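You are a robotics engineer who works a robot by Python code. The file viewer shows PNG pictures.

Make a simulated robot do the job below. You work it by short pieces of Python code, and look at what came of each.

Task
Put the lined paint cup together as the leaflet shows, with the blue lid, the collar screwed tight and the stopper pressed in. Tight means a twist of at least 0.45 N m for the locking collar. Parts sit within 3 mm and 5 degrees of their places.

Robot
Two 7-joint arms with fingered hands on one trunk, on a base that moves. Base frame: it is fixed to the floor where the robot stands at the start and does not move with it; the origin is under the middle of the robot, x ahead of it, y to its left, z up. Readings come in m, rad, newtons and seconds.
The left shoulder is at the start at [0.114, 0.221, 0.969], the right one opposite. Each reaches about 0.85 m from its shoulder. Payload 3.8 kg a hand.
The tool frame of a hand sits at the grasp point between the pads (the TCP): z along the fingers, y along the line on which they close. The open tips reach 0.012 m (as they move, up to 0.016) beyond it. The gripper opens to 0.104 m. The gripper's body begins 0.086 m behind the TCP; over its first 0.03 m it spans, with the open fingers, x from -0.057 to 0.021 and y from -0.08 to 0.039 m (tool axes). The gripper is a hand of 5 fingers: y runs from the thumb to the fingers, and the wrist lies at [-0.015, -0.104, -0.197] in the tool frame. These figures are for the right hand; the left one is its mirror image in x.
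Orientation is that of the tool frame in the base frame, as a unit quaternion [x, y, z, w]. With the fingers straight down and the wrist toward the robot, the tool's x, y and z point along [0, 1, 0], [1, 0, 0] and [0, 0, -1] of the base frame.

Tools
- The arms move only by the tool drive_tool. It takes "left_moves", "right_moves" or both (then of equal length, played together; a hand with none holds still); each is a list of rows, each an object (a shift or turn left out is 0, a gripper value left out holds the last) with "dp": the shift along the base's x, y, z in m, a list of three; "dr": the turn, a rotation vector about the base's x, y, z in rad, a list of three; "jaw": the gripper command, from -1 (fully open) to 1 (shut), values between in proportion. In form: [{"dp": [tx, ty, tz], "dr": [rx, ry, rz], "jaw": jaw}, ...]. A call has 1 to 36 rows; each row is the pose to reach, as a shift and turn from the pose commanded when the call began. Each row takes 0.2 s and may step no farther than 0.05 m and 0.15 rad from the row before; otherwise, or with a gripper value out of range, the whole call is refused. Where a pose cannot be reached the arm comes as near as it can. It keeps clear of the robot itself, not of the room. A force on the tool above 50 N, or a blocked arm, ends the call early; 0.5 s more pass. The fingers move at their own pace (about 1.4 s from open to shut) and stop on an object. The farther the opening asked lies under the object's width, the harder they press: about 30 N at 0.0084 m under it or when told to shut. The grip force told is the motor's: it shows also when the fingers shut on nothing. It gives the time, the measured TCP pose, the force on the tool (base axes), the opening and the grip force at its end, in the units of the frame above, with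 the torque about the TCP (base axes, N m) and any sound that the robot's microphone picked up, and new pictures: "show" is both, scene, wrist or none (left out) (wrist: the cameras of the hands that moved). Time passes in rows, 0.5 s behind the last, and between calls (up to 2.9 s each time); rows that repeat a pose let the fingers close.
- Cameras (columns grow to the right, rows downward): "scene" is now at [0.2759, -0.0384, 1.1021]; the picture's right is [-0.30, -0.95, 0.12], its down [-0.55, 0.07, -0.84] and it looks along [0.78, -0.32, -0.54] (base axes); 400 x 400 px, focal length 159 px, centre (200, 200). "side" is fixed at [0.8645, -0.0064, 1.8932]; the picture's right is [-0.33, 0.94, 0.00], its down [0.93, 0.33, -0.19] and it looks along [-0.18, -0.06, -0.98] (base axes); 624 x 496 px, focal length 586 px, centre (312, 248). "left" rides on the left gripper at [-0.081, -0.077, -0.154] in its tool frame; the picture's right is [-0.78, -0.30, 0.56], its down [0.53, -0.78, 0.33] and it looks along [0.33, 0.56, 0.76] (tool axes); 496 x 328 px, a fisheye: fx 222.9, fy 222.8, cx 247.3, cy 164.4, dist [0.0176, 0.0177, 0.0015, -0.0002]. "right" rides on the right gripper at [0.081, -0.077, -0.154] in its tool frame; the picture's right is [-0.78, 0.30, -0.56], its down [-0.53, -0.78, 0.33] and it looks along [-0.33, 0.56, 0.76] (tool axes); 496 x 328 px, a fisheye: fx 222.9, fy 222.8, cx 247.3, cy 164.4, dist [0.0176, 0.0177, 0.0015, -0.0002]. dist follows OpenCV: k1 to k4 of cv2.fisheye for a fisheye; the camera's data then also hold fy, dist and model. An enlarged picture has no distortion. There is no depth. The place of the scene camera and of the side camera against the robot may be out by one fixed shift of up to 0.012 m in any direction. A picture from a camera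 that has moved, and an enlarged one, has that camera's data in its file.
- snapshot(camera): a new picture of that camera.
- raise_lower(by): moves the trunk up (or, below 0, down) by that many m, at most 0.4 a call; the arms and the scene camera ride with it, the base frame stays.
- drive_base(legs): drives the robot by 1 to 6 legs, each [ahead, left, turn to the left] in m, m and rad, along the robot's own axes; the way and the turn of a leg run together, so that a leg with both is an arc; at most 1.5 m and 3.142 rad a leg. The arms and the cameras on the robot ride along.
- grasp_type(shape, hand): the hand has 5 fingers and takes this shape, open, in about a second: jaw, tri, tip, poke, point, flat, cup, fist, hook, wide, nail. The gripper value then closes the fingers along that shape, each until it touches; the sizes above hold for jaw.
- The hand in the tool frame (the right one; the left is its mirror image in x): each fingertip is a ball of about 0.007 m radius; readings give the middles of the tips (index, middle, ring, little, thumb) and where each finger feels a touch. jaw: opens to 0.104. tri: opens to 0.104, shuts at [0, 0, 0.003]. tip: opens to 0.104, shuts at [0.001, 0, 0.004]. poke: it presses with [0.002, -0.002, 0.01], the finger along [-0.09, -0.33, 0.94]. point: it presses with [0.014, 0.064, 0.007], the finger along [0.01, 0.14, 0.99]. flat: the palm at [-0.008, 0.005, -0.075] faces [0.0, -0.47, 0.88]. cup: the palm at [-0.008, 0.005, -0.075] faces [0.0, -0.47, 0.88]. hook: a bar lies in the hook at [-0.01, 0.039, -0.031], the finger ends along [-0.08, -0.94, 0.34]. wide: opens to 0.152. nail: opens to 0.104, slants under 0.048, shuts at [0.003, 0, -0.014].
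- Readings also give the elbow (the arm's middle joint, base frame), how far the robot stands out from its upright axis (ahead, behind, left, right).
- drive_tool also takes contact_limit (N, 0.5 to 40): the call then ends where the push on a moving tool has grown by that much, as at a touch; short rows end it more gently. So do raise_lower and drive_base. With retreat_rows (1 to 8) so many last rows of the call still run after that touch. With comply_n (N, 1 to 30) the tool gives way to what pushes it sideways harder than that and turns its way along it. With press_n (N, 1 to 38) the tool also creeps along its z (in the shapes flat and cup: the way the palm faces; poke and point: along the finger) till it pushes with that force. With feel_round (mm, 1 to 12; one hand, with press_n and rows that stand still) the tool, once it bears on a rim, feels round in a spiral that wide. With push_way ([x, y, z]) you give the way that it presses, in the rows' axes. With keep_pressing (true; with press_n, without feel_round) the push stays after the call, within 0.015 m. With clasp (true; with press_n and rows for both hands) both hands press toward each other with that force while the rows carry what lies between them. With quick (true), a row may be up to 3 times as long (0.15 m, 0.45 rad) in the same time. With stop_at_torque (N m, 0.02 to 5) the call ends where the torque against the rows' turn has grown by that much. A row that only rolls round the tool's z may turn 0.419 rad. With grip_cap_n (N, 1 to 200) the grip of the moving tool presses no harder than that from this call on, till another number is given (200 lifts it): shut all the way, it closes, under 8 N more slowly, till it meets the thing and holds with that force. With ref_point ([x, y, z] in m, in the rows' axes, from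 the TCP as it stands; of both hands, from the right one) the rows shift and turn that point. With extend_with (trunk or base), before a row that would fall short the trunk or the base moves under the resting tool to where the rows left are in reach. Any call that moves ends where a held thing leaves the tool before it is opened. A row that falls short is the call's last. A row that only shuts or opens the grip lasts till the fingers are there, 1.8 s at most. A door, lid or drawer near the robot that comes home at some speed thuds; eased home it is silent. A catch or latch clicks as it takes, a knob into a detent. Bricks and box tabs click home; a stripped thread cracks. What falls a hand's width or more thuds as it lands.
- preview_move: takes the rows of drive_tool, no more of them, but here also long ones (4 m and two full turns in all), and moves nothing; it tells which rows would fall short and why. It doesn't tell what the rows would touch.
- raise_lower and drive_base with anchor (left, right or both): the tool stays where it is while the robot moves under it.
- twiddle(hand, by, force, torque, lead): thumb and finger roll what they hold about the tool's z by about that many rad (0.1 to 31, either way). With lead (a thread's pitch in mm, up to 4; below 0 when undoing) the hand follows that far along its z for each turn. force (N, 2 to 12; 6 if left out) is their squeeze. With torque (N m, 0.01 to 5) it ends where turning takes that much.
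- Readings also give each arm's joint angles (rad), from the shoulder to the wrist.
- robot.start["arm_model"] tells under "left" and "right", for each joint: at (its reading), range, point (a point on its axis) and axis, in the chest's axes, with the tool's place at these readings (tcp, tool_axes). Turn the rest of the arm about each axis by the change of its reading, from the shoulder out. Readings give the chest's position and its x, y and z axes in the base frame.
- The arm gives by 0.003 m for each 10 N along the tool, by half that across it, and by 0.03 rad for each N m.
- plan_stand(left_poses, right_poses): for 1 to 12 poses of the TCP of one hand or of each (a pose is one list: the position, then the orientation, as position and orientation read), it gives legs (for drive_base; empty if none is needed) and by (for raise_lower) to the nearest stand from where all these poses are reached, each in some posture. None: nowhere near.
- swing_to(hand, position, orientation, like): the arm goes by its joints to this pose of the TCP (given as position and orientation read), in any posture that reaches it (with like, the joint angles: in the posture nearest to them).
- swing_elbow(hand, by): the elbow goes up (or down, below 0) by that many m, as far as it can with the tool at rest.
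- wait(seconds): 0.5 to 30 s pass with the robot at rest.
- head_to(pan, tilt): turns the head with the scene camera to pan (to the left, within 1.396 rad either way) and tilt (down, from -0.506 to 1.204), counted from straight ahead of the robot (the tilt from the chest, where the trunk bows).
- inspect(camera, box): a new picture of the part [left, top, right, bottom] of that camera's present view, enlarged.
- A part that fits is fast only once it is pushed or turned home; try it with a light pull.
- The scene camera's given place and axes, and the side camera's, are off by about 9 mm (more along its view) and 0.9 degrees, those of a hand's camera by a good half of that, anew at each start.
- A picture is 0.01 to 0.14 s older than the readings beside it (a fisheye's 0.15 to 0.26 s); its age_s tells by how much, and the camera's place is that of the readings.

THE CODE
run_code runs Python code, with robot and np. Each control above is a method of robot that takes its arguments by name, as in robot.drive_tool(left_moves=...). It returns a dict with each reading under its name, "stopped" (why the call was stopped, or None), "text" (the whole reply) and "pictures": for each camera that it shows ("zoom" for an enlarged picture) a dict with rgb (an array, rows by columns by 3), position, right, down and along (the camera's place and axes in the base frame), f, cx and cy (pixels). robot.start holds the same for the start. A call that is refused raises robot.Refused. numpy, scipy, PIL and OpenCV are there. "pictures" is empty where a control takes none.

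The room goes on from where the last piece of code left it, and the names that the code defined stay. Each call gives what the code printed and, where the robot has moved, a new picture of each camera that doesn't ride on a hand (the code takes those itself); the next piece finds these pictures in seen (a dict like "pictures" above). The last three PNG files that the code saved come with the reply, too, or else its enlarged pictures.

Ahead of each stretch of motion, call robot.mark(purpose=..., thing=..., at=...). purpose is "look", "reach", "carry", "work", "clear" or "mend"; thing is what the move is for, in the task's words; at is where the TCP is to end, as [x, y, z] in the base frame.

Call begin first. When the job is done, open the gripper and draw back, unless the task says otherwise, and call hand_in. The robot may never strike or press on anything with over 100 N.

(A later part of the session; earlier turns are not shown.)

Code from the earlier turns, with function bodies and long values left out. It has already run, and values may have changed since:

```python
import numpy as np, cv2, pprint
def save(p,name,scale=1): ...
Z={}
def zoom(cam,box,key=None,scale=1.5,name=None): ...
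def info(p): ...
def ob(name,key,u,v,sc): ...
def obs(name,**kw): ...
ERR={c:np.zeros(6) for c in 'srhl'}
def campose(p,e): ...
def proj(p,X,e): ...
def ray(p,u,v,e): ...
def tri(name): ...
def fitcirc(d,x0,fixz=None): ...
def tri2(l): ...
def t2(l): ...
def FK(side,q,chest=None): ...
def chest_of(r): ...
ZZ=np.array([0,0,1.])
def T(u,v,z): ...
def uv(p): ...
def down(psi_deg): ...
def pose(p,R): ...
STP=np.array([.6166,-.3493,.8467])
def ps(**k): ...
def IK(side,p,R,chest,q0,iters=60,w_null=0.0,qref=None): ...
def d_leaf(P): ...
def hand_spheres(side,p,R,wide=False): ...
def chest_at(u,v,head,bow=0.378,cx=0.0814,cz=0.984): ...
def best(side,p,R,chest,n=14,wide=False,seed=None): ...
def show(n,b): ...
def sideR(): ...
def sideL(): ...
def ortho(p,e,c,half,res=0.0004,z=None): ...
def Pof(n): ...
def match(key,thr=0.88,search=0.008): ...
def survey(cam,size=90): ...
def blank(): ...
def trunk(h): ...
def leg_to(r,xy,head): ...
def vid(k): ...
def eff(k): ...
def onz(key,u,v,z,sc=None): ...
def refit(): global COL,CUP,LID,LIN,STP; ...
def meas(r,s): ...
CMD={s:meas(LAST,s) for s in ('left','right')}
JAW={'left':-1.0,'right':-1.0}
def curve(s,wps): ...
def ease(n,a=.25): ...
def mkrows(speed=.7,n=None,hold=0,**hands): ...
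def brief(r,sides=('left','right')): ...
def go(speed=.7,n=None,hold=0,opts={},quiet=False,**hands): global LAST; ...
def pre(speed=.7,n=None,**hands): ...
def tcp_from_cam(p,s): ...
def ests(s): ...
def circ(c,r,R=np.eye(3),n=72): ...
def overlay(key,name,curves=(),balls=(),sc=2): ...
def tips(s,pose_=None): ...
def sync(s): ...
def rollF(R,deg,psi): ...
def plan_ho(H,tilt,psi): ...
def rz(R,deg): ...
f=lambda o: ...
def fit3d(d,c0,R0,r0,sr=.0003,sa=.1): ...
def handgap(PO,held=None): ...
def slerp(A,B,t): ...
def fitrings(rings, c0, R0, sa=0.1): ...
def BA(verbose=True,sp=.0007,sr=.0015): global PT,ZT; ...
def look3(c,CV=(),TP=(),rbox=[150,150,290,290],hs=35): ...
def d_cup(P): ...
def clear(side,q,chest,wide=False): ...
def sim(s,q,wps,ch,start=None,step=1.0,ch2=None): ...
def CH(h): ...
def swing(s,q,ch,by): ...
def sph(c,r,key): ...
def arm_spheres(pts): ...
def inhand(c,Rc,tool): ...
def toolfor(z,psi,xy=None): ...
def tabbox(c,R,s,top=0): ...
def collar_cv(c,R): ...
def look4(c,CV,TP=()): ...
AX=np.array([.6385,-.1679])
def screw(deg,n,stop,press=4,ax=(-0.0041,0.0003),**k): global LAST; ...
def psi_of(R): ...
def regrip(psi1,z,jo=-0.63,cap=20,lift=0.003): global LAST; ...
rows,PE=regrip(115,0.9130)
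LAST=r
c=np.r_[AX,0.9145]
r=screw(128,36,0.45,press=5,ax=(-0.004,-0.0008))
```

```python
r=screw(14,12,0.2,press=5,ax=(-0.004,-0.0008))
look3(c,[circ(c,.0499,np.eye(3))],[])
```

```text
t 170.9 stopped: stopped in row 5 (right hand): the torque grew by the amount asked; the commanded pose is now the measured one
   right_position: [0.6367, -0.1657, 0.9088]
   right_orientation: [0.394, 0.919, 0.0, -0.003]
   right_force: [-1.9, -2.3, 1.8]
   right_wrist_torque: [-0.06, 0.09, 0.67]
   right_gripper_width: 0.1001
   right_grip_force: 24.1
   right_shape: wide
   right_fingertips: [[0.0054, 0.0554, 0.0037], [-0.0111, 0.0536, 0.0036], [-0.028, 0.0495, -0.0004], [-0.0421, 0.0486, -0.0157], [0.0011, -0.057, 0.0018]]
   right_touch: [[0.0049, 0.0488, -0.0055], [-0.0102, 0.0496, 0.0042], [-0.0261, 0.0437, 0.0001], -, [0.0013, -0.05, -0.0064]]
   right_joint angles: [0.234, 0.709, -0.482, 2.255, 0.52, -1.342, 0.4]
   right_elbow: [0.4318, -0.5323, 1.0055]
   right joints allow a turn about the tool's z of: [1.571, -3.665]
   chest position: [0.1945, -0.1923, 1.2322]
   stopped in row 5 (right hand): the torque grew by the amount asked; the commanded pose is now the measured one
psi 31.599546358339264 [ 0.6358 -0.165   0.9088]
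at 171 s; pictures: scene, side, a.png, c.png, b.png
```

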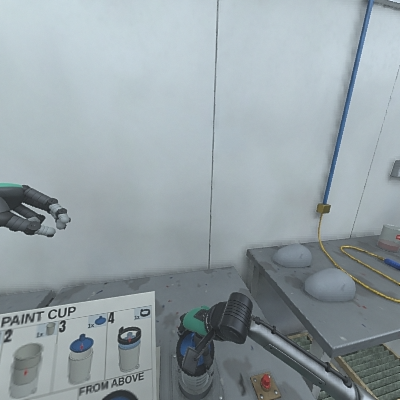

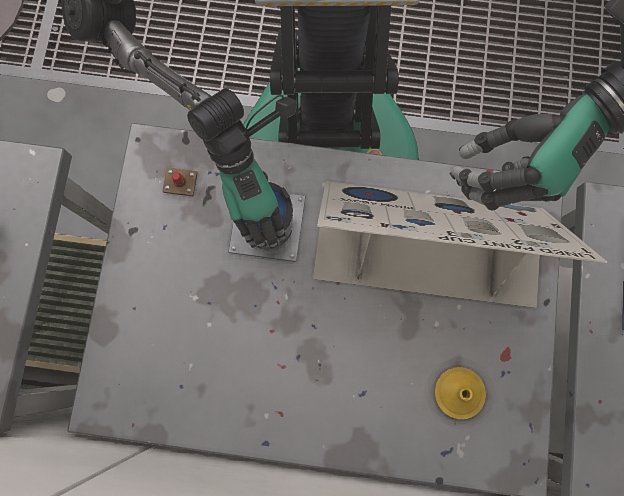

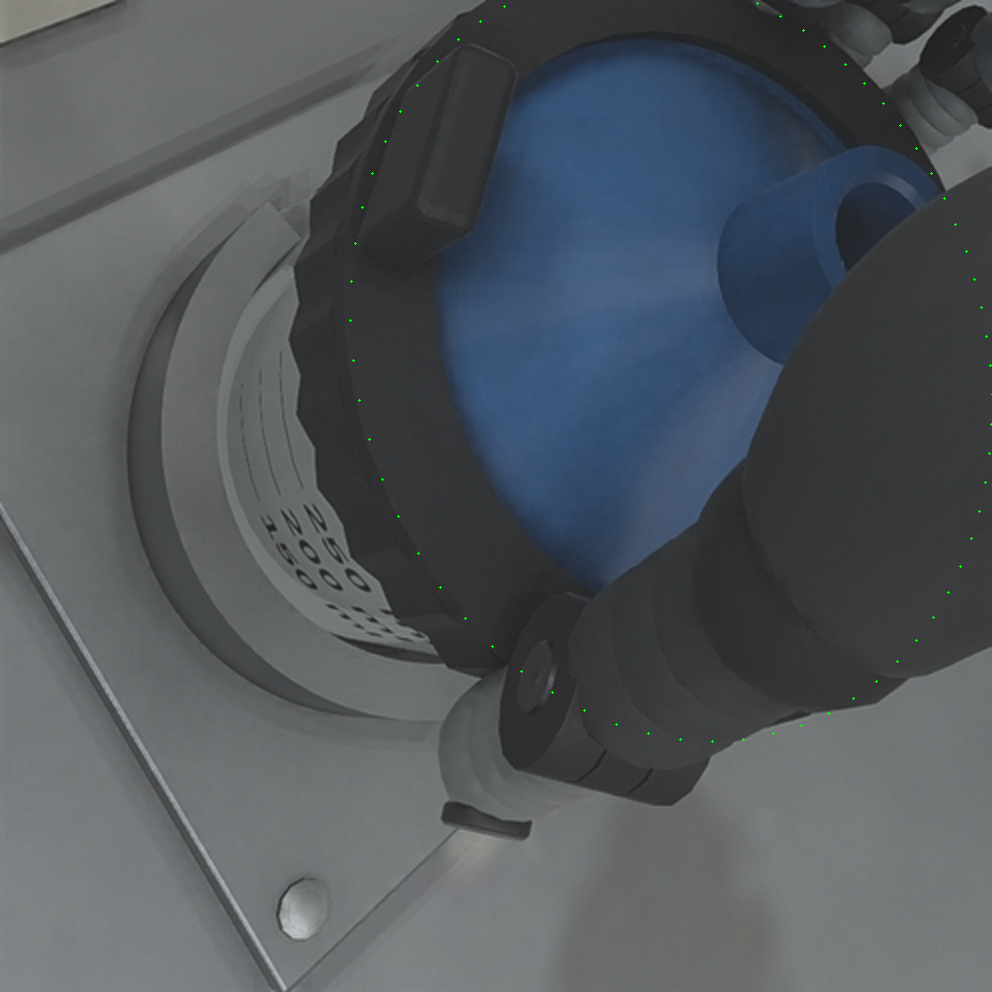

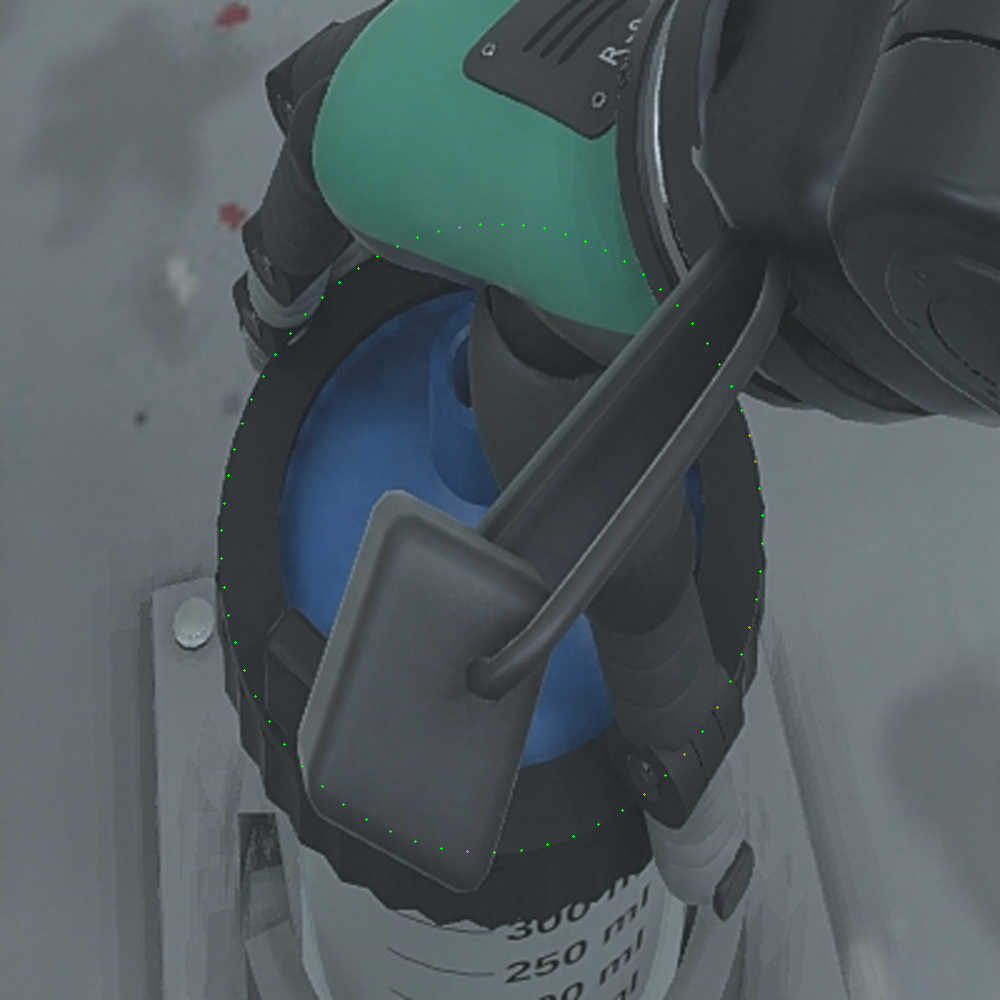

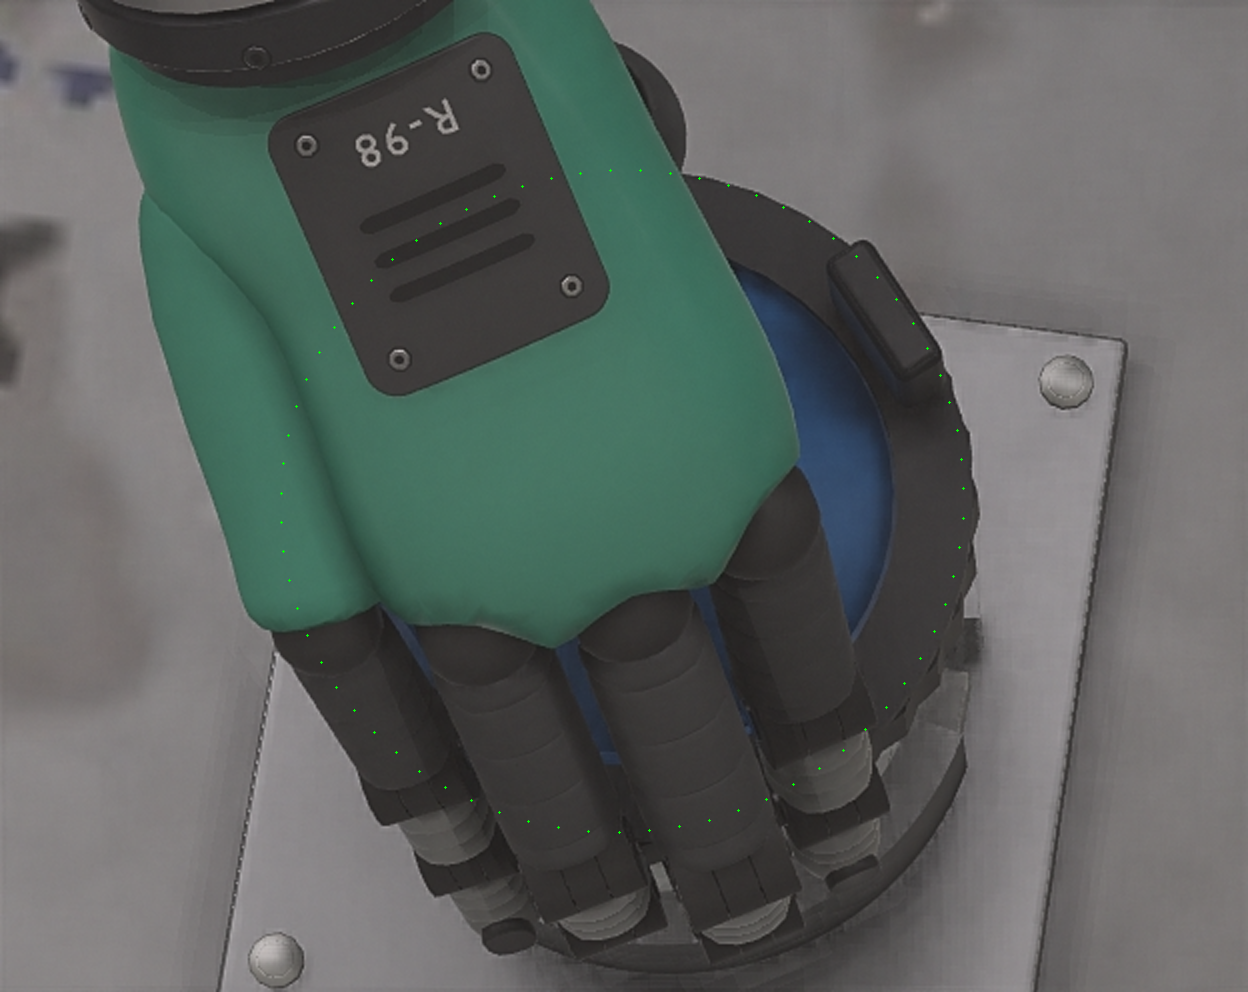

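```python
print(STP)
sc_=robot.snapshot(camera='scene')['pictures']['scene']
q=proj(sc_,STP,ERR['h'])[0]; print(q)
I3=np.eye(3)
CVs=[circ(STP,.0077,I3),circ(STP-ZZ*.018,.011,I3)]
zoom('scene',[q[0]-18,min(q[1]-16,364),q[0]+18,min(q[1]+20,400)],'h_st'); overlay('h_st','c.png',CVs,[],2.5)
q=proj(seen['side'],STP,ERR['s'])[0]; zoom('side',[q[0]-26,q[1]-21,q[0]+26,q[1]+21],'s_st'); overlay('s_st','b.png',CVs,[])
zoom('right',[0,0,496,328],'r_all',2,'a.png')
import os; print(os.listdir('.'))
```

```text
[ 0.6173 -0.3569  0.8425]
[266.6556 377.9111]
['now.json', '.link', 'r.png', '.new', 'a.png', '.mark', 'c.png', 's.png', '.shown', 'l.png', 'z.png', 'printed.txt', 'pics', 'b.png']
at 171 s; pictures: c.png, b.png, a.png
```

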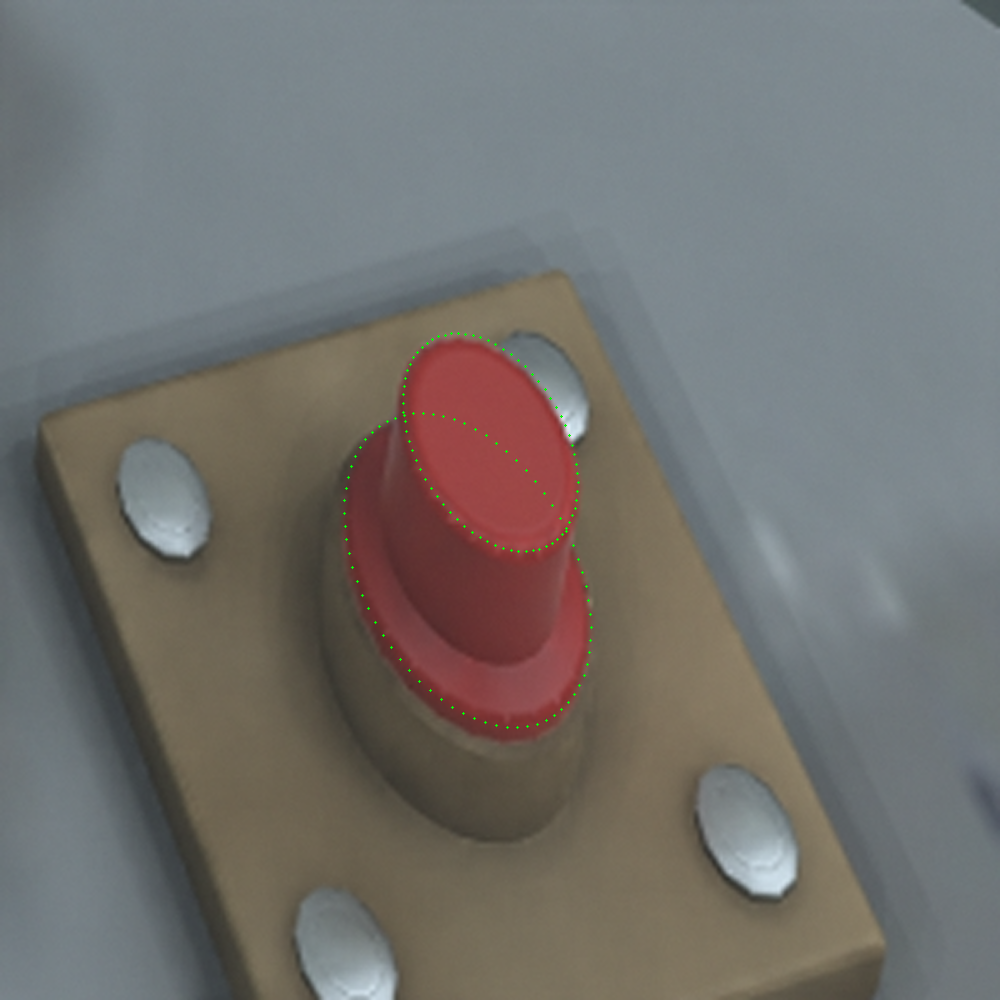

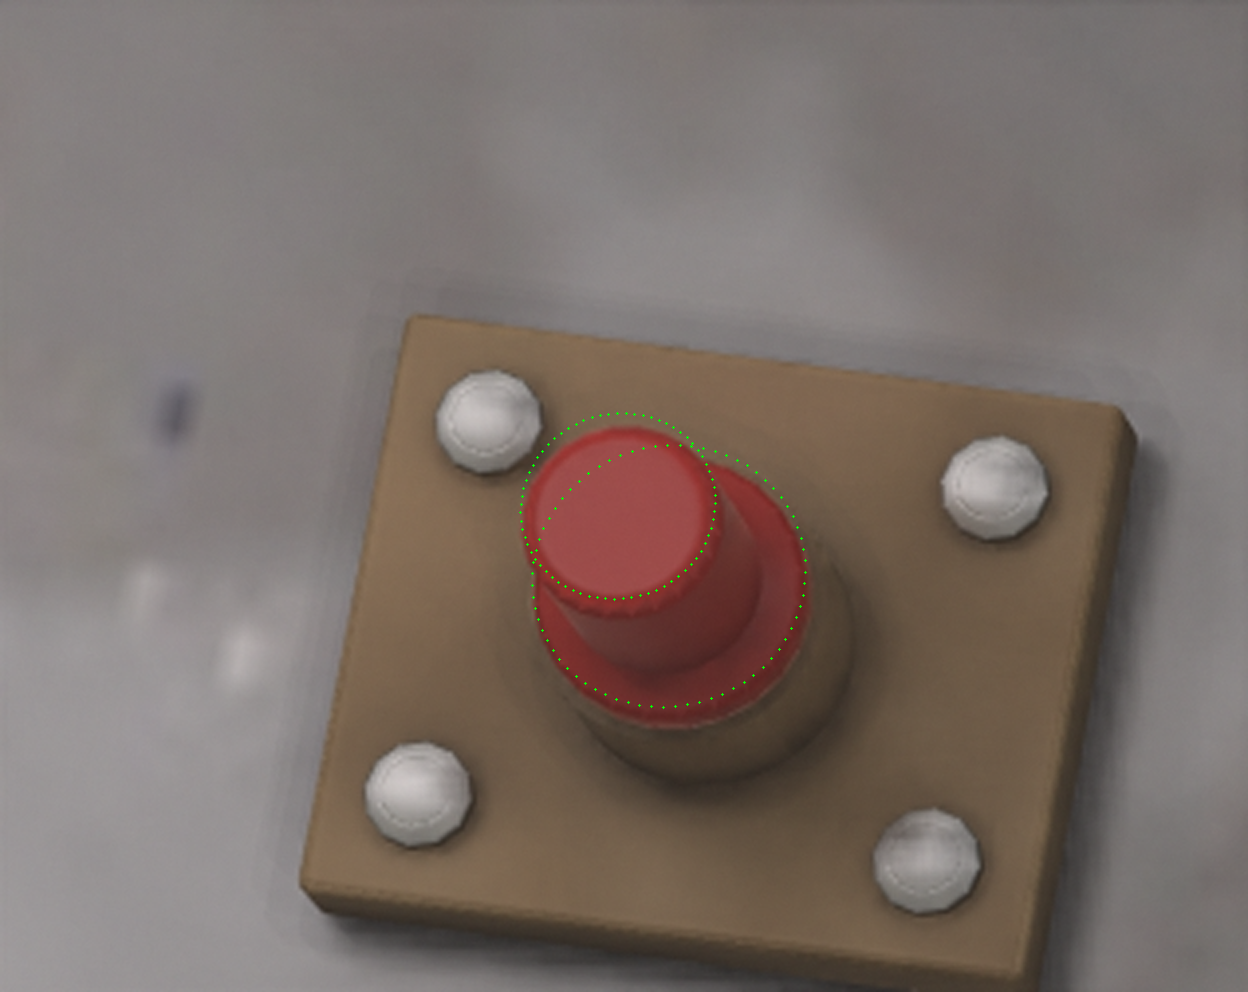

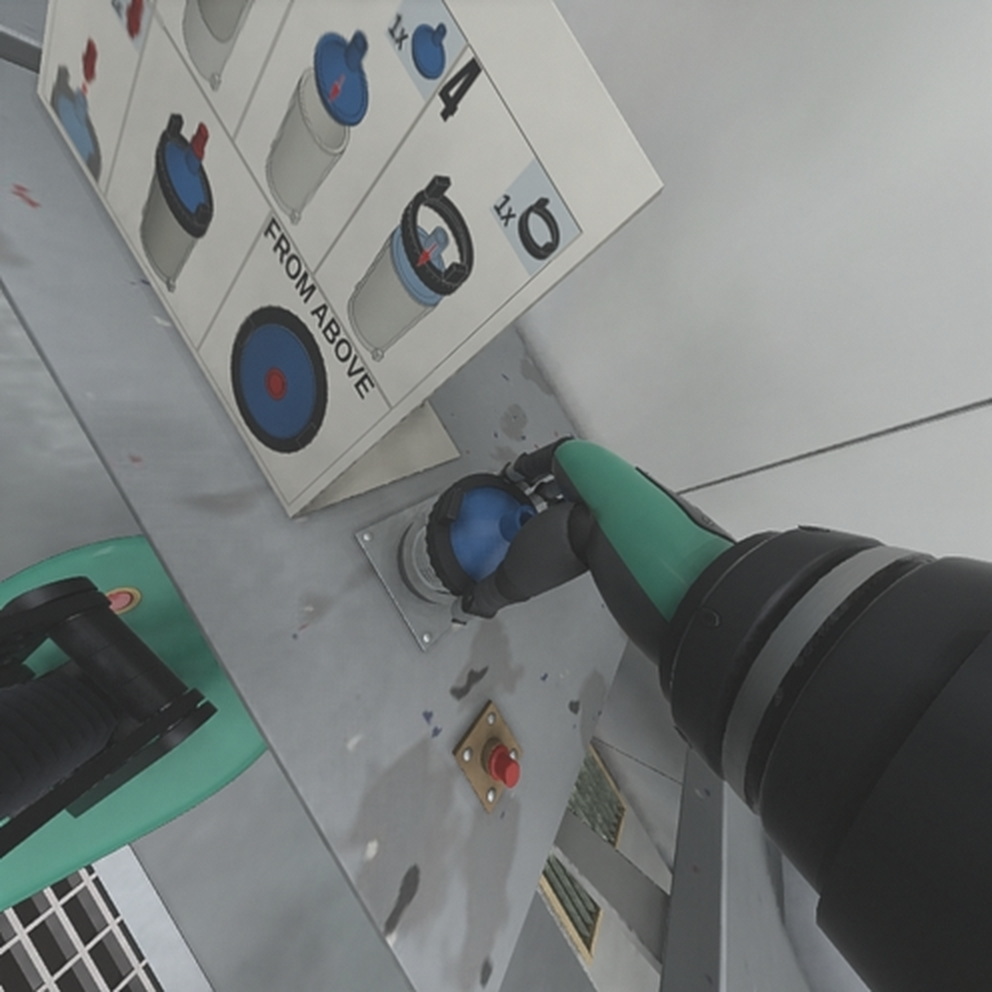

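```python
zoom('right',[55,45,125,150],'r_lf',2,'a.png')
zoom('right',[230,362-0,280,328] if False else [222,0,223,1],'tmp') if False else None
pr=robot.snapshot(camera='right')['pictures']['right']; print(np.asarray(pr['rgb']).shape, np.asarray(Z['r_all']['rgb']).shape)
q=proj(pr,STP,ERR['r'] if 'r' in ERR else None)[0]; print(q, ERR.keys())
ch=chest_of(LAST); q0=np.array(LAST['right_joint angles'])
for psi in (20,32,45,60,75):
    R=down(psi); p0=CMD['right'][0]
    wps=[(p0+ZZ*.035,CMD['right'][1]),(np.r_[p0[0],p0[1]-.03,0.985],slerp(CMD['right'][1],R,.3)),(np.r_[STP[0]+.004,STP[1]+.06,0.965],slerp(CMD['right'][1],R,.8)),(STP+ZZ*.05,R),(STP-ZZ*.005,R)]
    q1,t=sim('right',q0,wps,ch); print(psi,t)
    wps2=[(STP+ZZ*.06,R),(np.r_[STP[0]+.004,STP[1]+.06,0.98],R),(np.r_[AX,1.01],R),(np.r_[AX,0.96],R)]
    q2,t=sim('right',q1,wps2,ch,start=(STP-ZZ*.005,R)); print('   ',t)
```

```text
(328, 496, 3) (496, 496, 3)
[259.5991 366.0349] dict_keys(['s', 'r', 'h', 'l'])
20 trav 2.144 marg 0.000 err 0.004 leaf 0.062 wall 0.343 head 0.241 cup 0.158 next 0.117 elb [ 0.13 -0.66  1.05] q [-0.65  0.73  0.26  2.32  0.63 -0.95  0.14]
    trav 2.577 marg 0.000 err 0.009 leaf 0.067 wall 0.344 head 0.214 cup 0.166 next 0.135 elb [ 0.36 -0.62  1.04] q [ 0.48  0.81 -0.63  2.33  0.54 -1.51  0.76]
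32 trav 2.237 marg 0.032 err 0.000 leaf 0.061 wall 0.343 head 0.246 cup 0.158 next 0.110 elb [ 0.14 -0.66  1.06] q [-0.64  0.77  0.3   2.27  0.87 -0.93 -0.16]
    trav 2.640 marg 0.014 err 0.000 leaf 0.056 wall 0.341 head 0.230 cup 0.166 next 0.129 elb [ 0.35 -0.64  1.06] q [ 0.49  0.88 -0.61  2.31  0.7  -1.37  0.55]
45 trav 2.353 marg 0.079 err 0.000 leaf 0.061 wall 0.343 head 0.251 cup 0.158 next 0.101 elb [ 0.16 -0.67  1.06] q [-0.6   0.81  0.31  2.2   1.1  -0.97 -0.47]
    trav 2.633 marg 0.085 err 0.000 leaf 0.047 wall 0.341 head 0.249 cup 0.166 next 0.124 elb [ 0.35 -0.65  1.07] q [ 0.49  0.92 -0.58  2.26  0.89 -1.27  0.29]
60 trav 2.492 marg 0.140 err 0.000 leaf 0.060 wall 0.343 head 0.258 cup 0.158 next 0.091 elb [ 0.18 -0.68  1.06] q [-0.52  0.87  0.28  2.11  1.31 -1.06 -0.78]
    trav 2.514 marg 0.180 err 0.000 leaf 0.039 wall 0.347 head 0.257 cup 0.166 next 0.119 elb [ 0.36 -0.65  1.07] q [ 0.52  0.93 -0.57  2.18  1.11 -1.22 -0.04]
75 trav 2.608 marg 0.191 err 0.000 leaf 0.060 wall 0.343 head 0.259 cup 0.157 next 0.087 elb [ 0.2  -0.68  1.06] q [-0.4   0.92  0.21  2.02  1.46 -1.18 -1.05]
    trav 2.259 marg 0.281 err 0.000 leaf 0.034 wall 0.357 head 0.272 cup 0.166 next 0.112 elb [ 0.37 -0.64  1.07] q [ 0.56  0.9  -0.56  2.08  1.3  -1.28 -0.38]
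at 171 s; pictures: a.png
```

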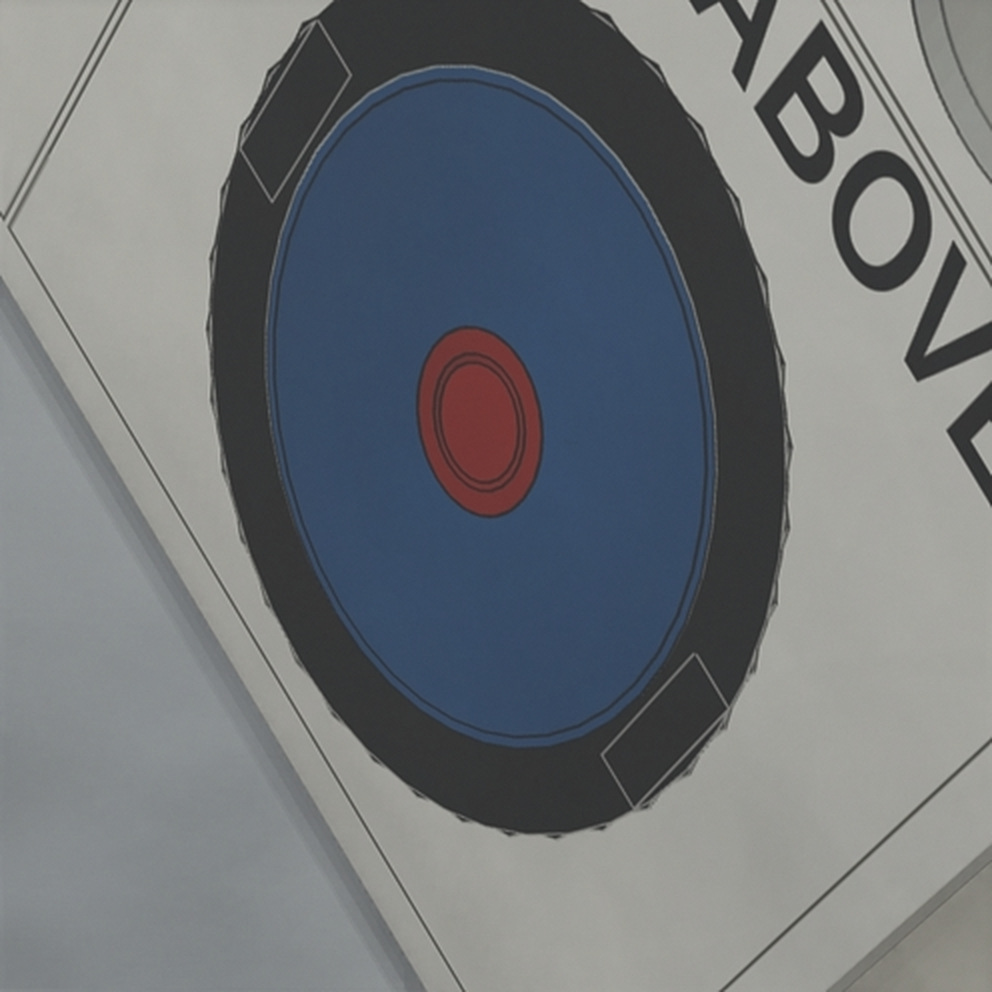

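```python
zoom('right',[58,0,112,48],'r_lf',2,'a.png')
zoom('scene',[0,340,60,400],'h_lf',2,'b.png')
print(os.listdir('pics')[:50])
```

```text
['011_zoom.png', '645_scene.json', '106_zoom.png', '001_scene.png', '408_zoom.png', '122_zoom.png', '366_zoom.png', '458_zoom.json', '272_zoom.png', '482_zoom.json', '558_scene.png', '183_side.png', '257_scene.png', '477_zoom.json', '090_zoom.json', '050_zoom.json', '277_zoom.json', '258_zoom.png', '351_scene.json', '316_zoom.json', '291_scene.json', '534_zoom.png', '390_left.json', '139_right.png', '484_zoom.json', '245_scene.png', '392_side.png', '475_zoom.png', '075_zoom.png', '130_zoom.png', '083_left.json', '021_zoom.png', '618_zoom.json', '450_side.json', '100_scene.json', '588_zoom.json', '212_zoom.png', '414_zoom.json', '106_zoom.json', '557_zoom.png', '087_zoom.png', '196_side.json', '283_right.json', '569_right.png', '571_scene.png', '199_zoom.png', '629_zoom.png', '180_left.json', '241_zoom.json', '066_zoom.json']
at 171 s; pictures: a.png, b.png
```

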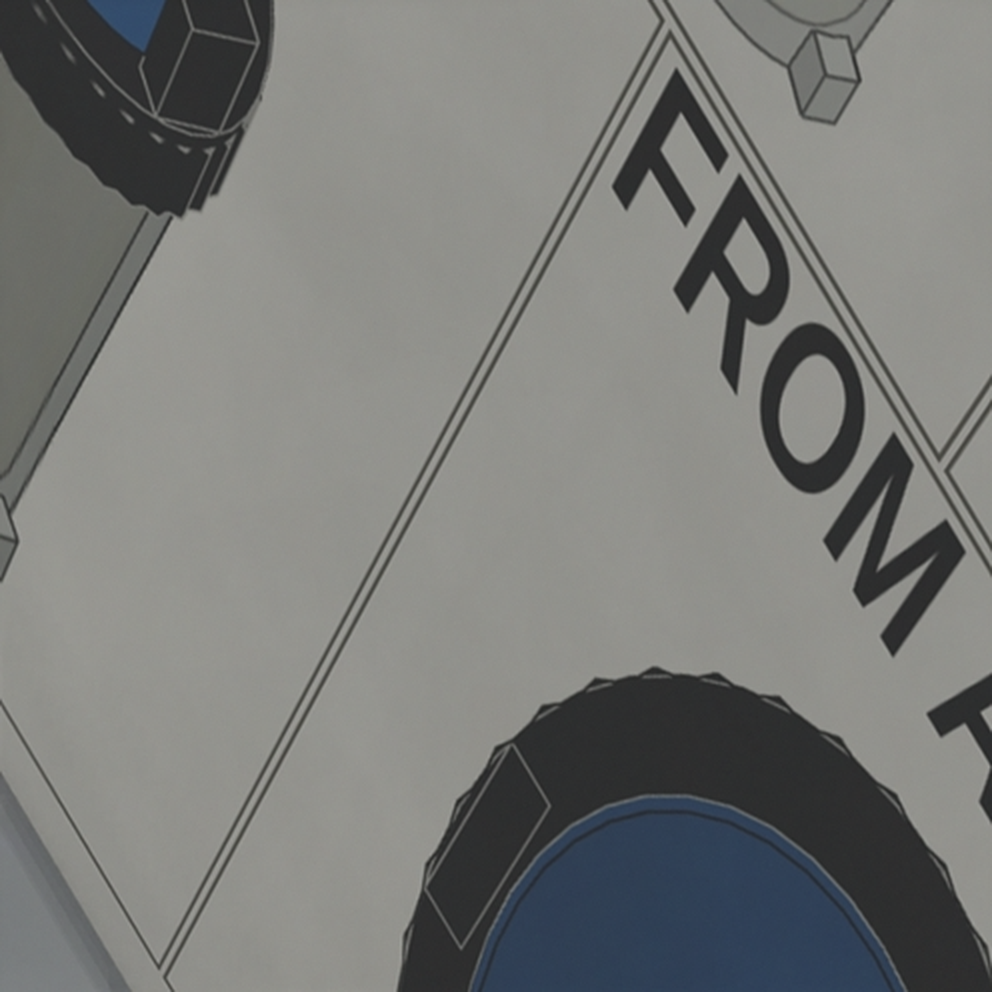

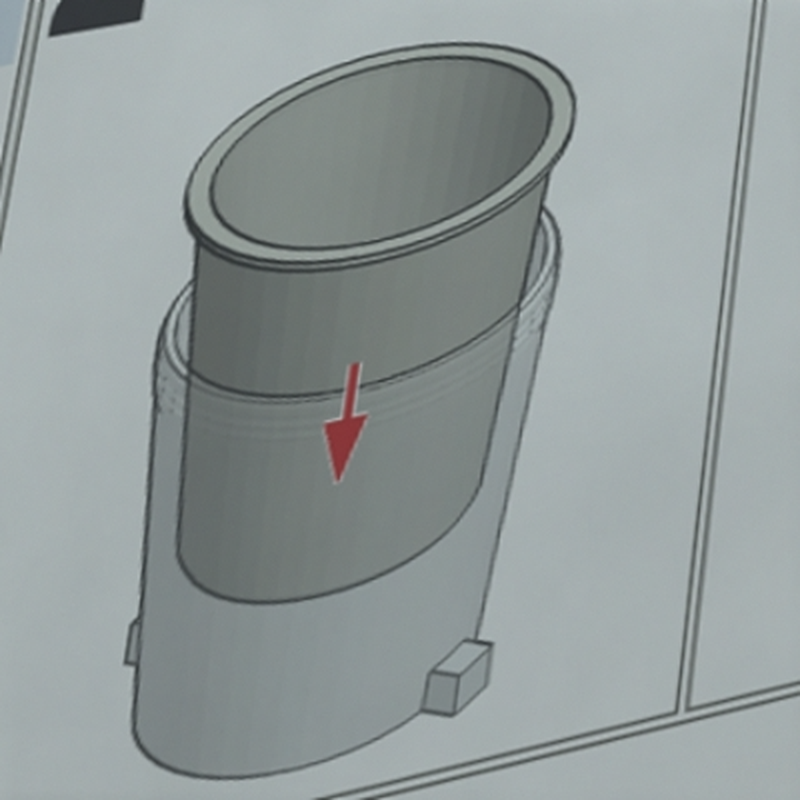

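```python
zoom('side',[405,188,455,222],'s_lf',2,'b.png') if False else None
zoom('side',[425,190,485,220],'s_lf',2,'b.png')
zoom('right',[10,0,120,20],'r_lf',2,'a.png')
```

```text
at 171 s; pictures: b.png, a.png
```

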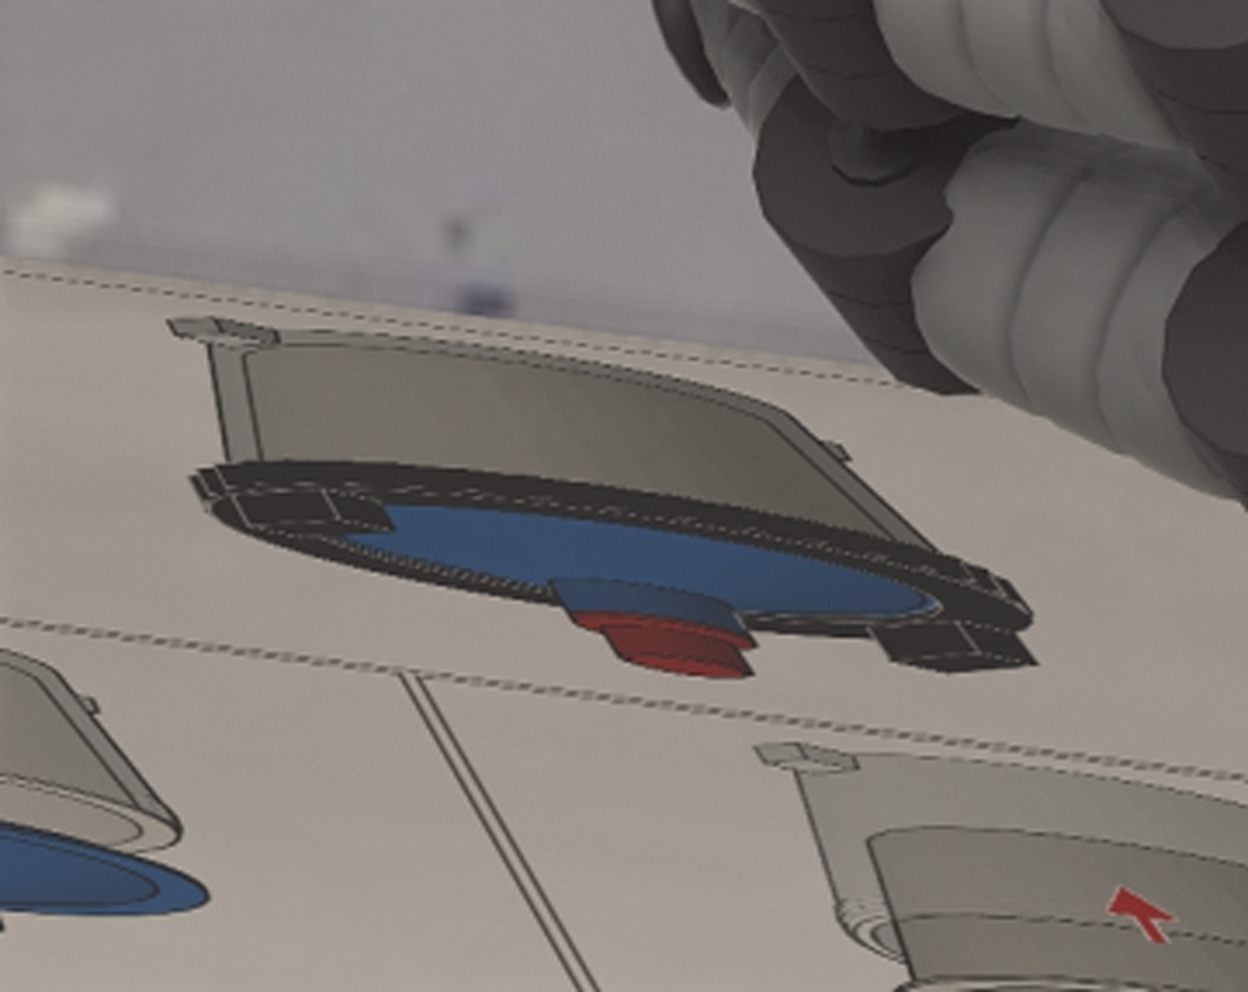

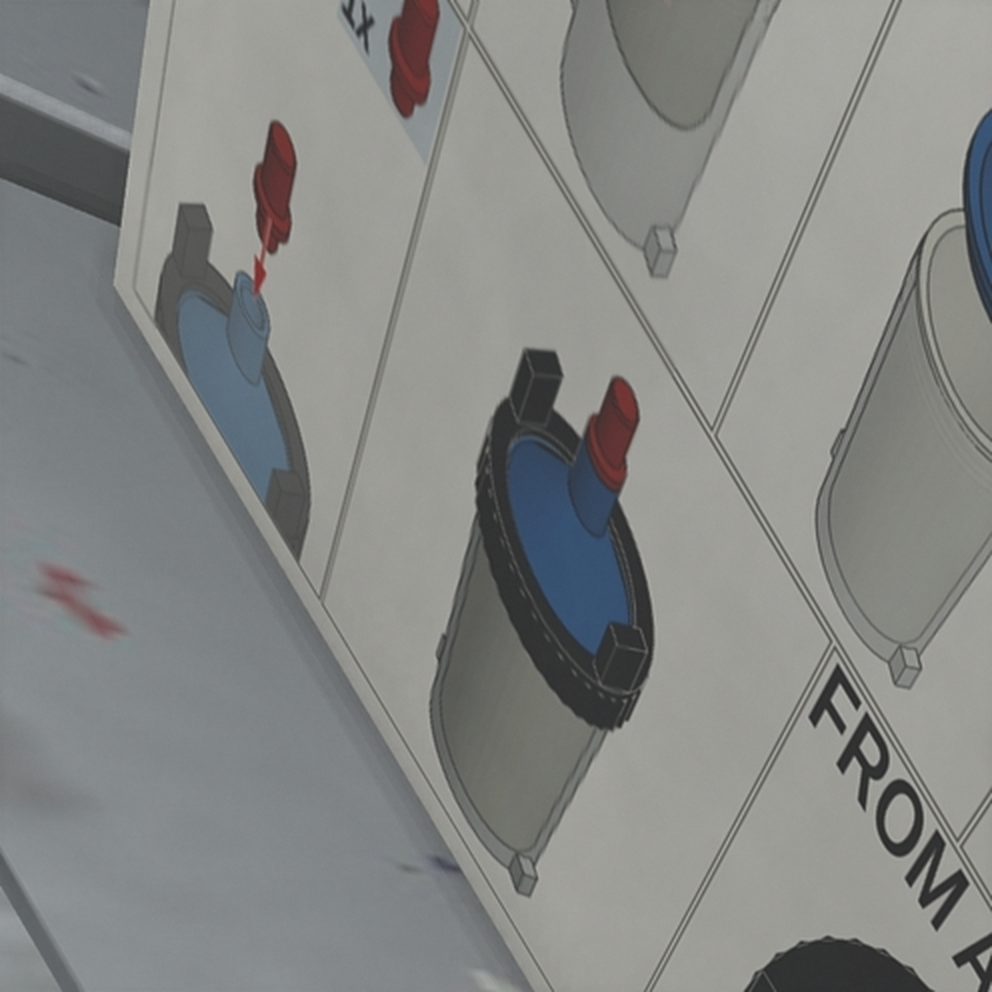

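```python
sync('right'); p0,R0=CMD['right']; RS=down(60)
PA=STP+ZZ*.06
wps=[(p0+ZZ*.04,R0),(np.r_[p0[0],p0[1]-.018,0.982],slerp(R0,RS,.25)),(np.r_[STP[0]+.006,STP[1]+.075,0.975],slerp(R0,RS,.75)),(PA,RS)]
JAW['right']=-0.6
rows,PO=mkrows(0.5,None,0,right=wps)
rr=[{'dp':[0,0,0],'dr':[0,0,0],'jaw':-0.6}]+rows['right_moves']; print(len(rr))
print(np.round(PO['right'][0],3))
print(robot.preview_move(right_moves=rr)['text'][:200])
robot.mark(purpose='clear',thing='locking collar',at=[float(a) for a in wps[1][0]])
r=robot.drive_tool(right_moves=rr[:1]); print(r['right_gripper_width'],r['right_force'],r['right_wrist_torque'],r['stopped'])
if r['right_gripper_width']>0.115 and not r['stopped']:
    robot.mark(purpose='reach',thing='stopper',at=[float(a) for a in PA])
    go(0.5,right=wps)
    r=robot.grasp_type(shape='tri',hand='right'); LAST=r; JAW['right']=-1.0; brief(r,('right',))
    ests('right')
    pr=robot.snapshot(camera='right')['pictures']['right']; q=proj(pr,STP,ERR['r'])[0]
    zoom('right',[q[0]-35,q[1]-35,q[0]+35,q[1]+35],'r_st'); overlay('r_st','a.png',CVs,[])
    q=proj(robot.snapshot(camera='scene')['pictures']['scene'],c,ERR['h'])[0]; zoom('scene',[q[0]-35,q[1]-35,q[0]+35,q[1]+35],'h_t'); overlay('h_t','c.png',[circ(c,.0499,I3)],[],2.5)
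    q=proj(seen['side'],c,ERR['s'])[0]; zoom('side',[q[0]-52,q[1]-42,q[0]+52,q[1]+42],'s_t'); overlay('s_t','b.png',[circ(c,.0499,I3)],[])
```

```text
16
[[ 0.636 -0.165  0.916]
 [ 0.636 -0.165  0.928]
 [ 0.636 -0.165  0.945]
 [ 0.636 -0.17   0.968]
 [ 0.636 -0.184  0.982]
 [ 0.634 -0.203  0.981]
 [ 0.631 -0.229  0.98 ]
 [ 0.627 -0.256  0.978]
 [ 0.623 -0.28   0.975]
 [ 0.622 -0.3    0.969]
 [ 0.62  -0.318  0.955]
 [ 0.619 -0.334  0.937]
 [ 0.618 -0.346  0.921]
 [ 0.617 -0.353  0.909]
 [ 0.617 -0.357  0.902]]
every row is in reach
right fingertips at the last pose, as now bent (base frame): [[0.63, -0.302, 0.897], [0.646, -0.309, 0.897], [0.66, -0.32, 0.901], [0.674, -0.324, 0.916], [0.598, -0.41, 0.899]]
0.1181 [-0.2, 0.3, 0.6] [-0.03, 0.02, 0.01] None
right err mm [-0.2 -1.3 -1. ] rot [ 0.002 -0.    -0.022]
t 176.0 stopped: None
   right_position: [0.6171, -0.3582, 0.9015]
   right_orientation: [0.167, 0.986, 0.001, 0.0]
   right_force: [0.5, -0.8, 0.0]
   right_wrist_torque: [0.01, -0.04, 0.03]
   right_gripper_width: 0.1228
   right_grip_force: 0.1
   right_shape: wide
   right_fingertips: [[0.0055, 0.0666, -0.0019], [-0.011, 0.068, -0.0016], [-0.0277, 0.0688, -0.0048], [-0.0446, 0.0656, -0.0253], [0.0, -0.0679, -0.0036]]
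   right_joint angles: [-0.499, 0.819, 0.443, 2.234, 1.328, -1.241, -0.688]
   right_elbow: [0.3112, -0.6168, 1.0559]
   right joints allow a turn about the tool's z of: [0.873, -3.142]
   chest position: [0.1942, -0.1913, 1.2321]
t 176.9 stopped: None
   right_position: [0.6171, -0.3581, 0.9018]
   right_orientation: [0.167, 0.986, 0.001, 0.001]
   right_force: [-0.6, -0.2, 0.0]
   right_wrist_torque: [0.0, -0.01, 0.03]
   right_gripper_width: 0.0966
   right_grip_force: 0.1
   right_shape: tri
   right_fingertips: [[0.0084, 0.0585, 0.0037], [-0.009, 0.0603, 0.0034], [-0.0263, -0.0063, -0.0502], [-0.0372, -0.0092, -0.056], [-0.0003, -0.0592, 0.001]]
   right_joint angles: [-0.499, 0.819, 0.443, 2.234, 1.326, -1.243, -0.686]
   right_elbow: [0.3112, -0.6168, 1.0559]
   chest position: [0.1942, -0.1912, 1.2321]
cmd [ 0.6173 -0.3569  0.9025] read [ 0.6171 -0.3581  0.9018] fk [ 0.6172 -0.3581  0.9007] cam [ 0.6188 -0.3564  0.9011]
rot vs cmd [ 0.0017 -0.0023 -0.0225] [ 0.0001 -0.0017 -0.0221] [ 0.0008 -0.0024 -0.0193]
at 180 s; pictures: scene, side, a.png, c.png, b.png
```

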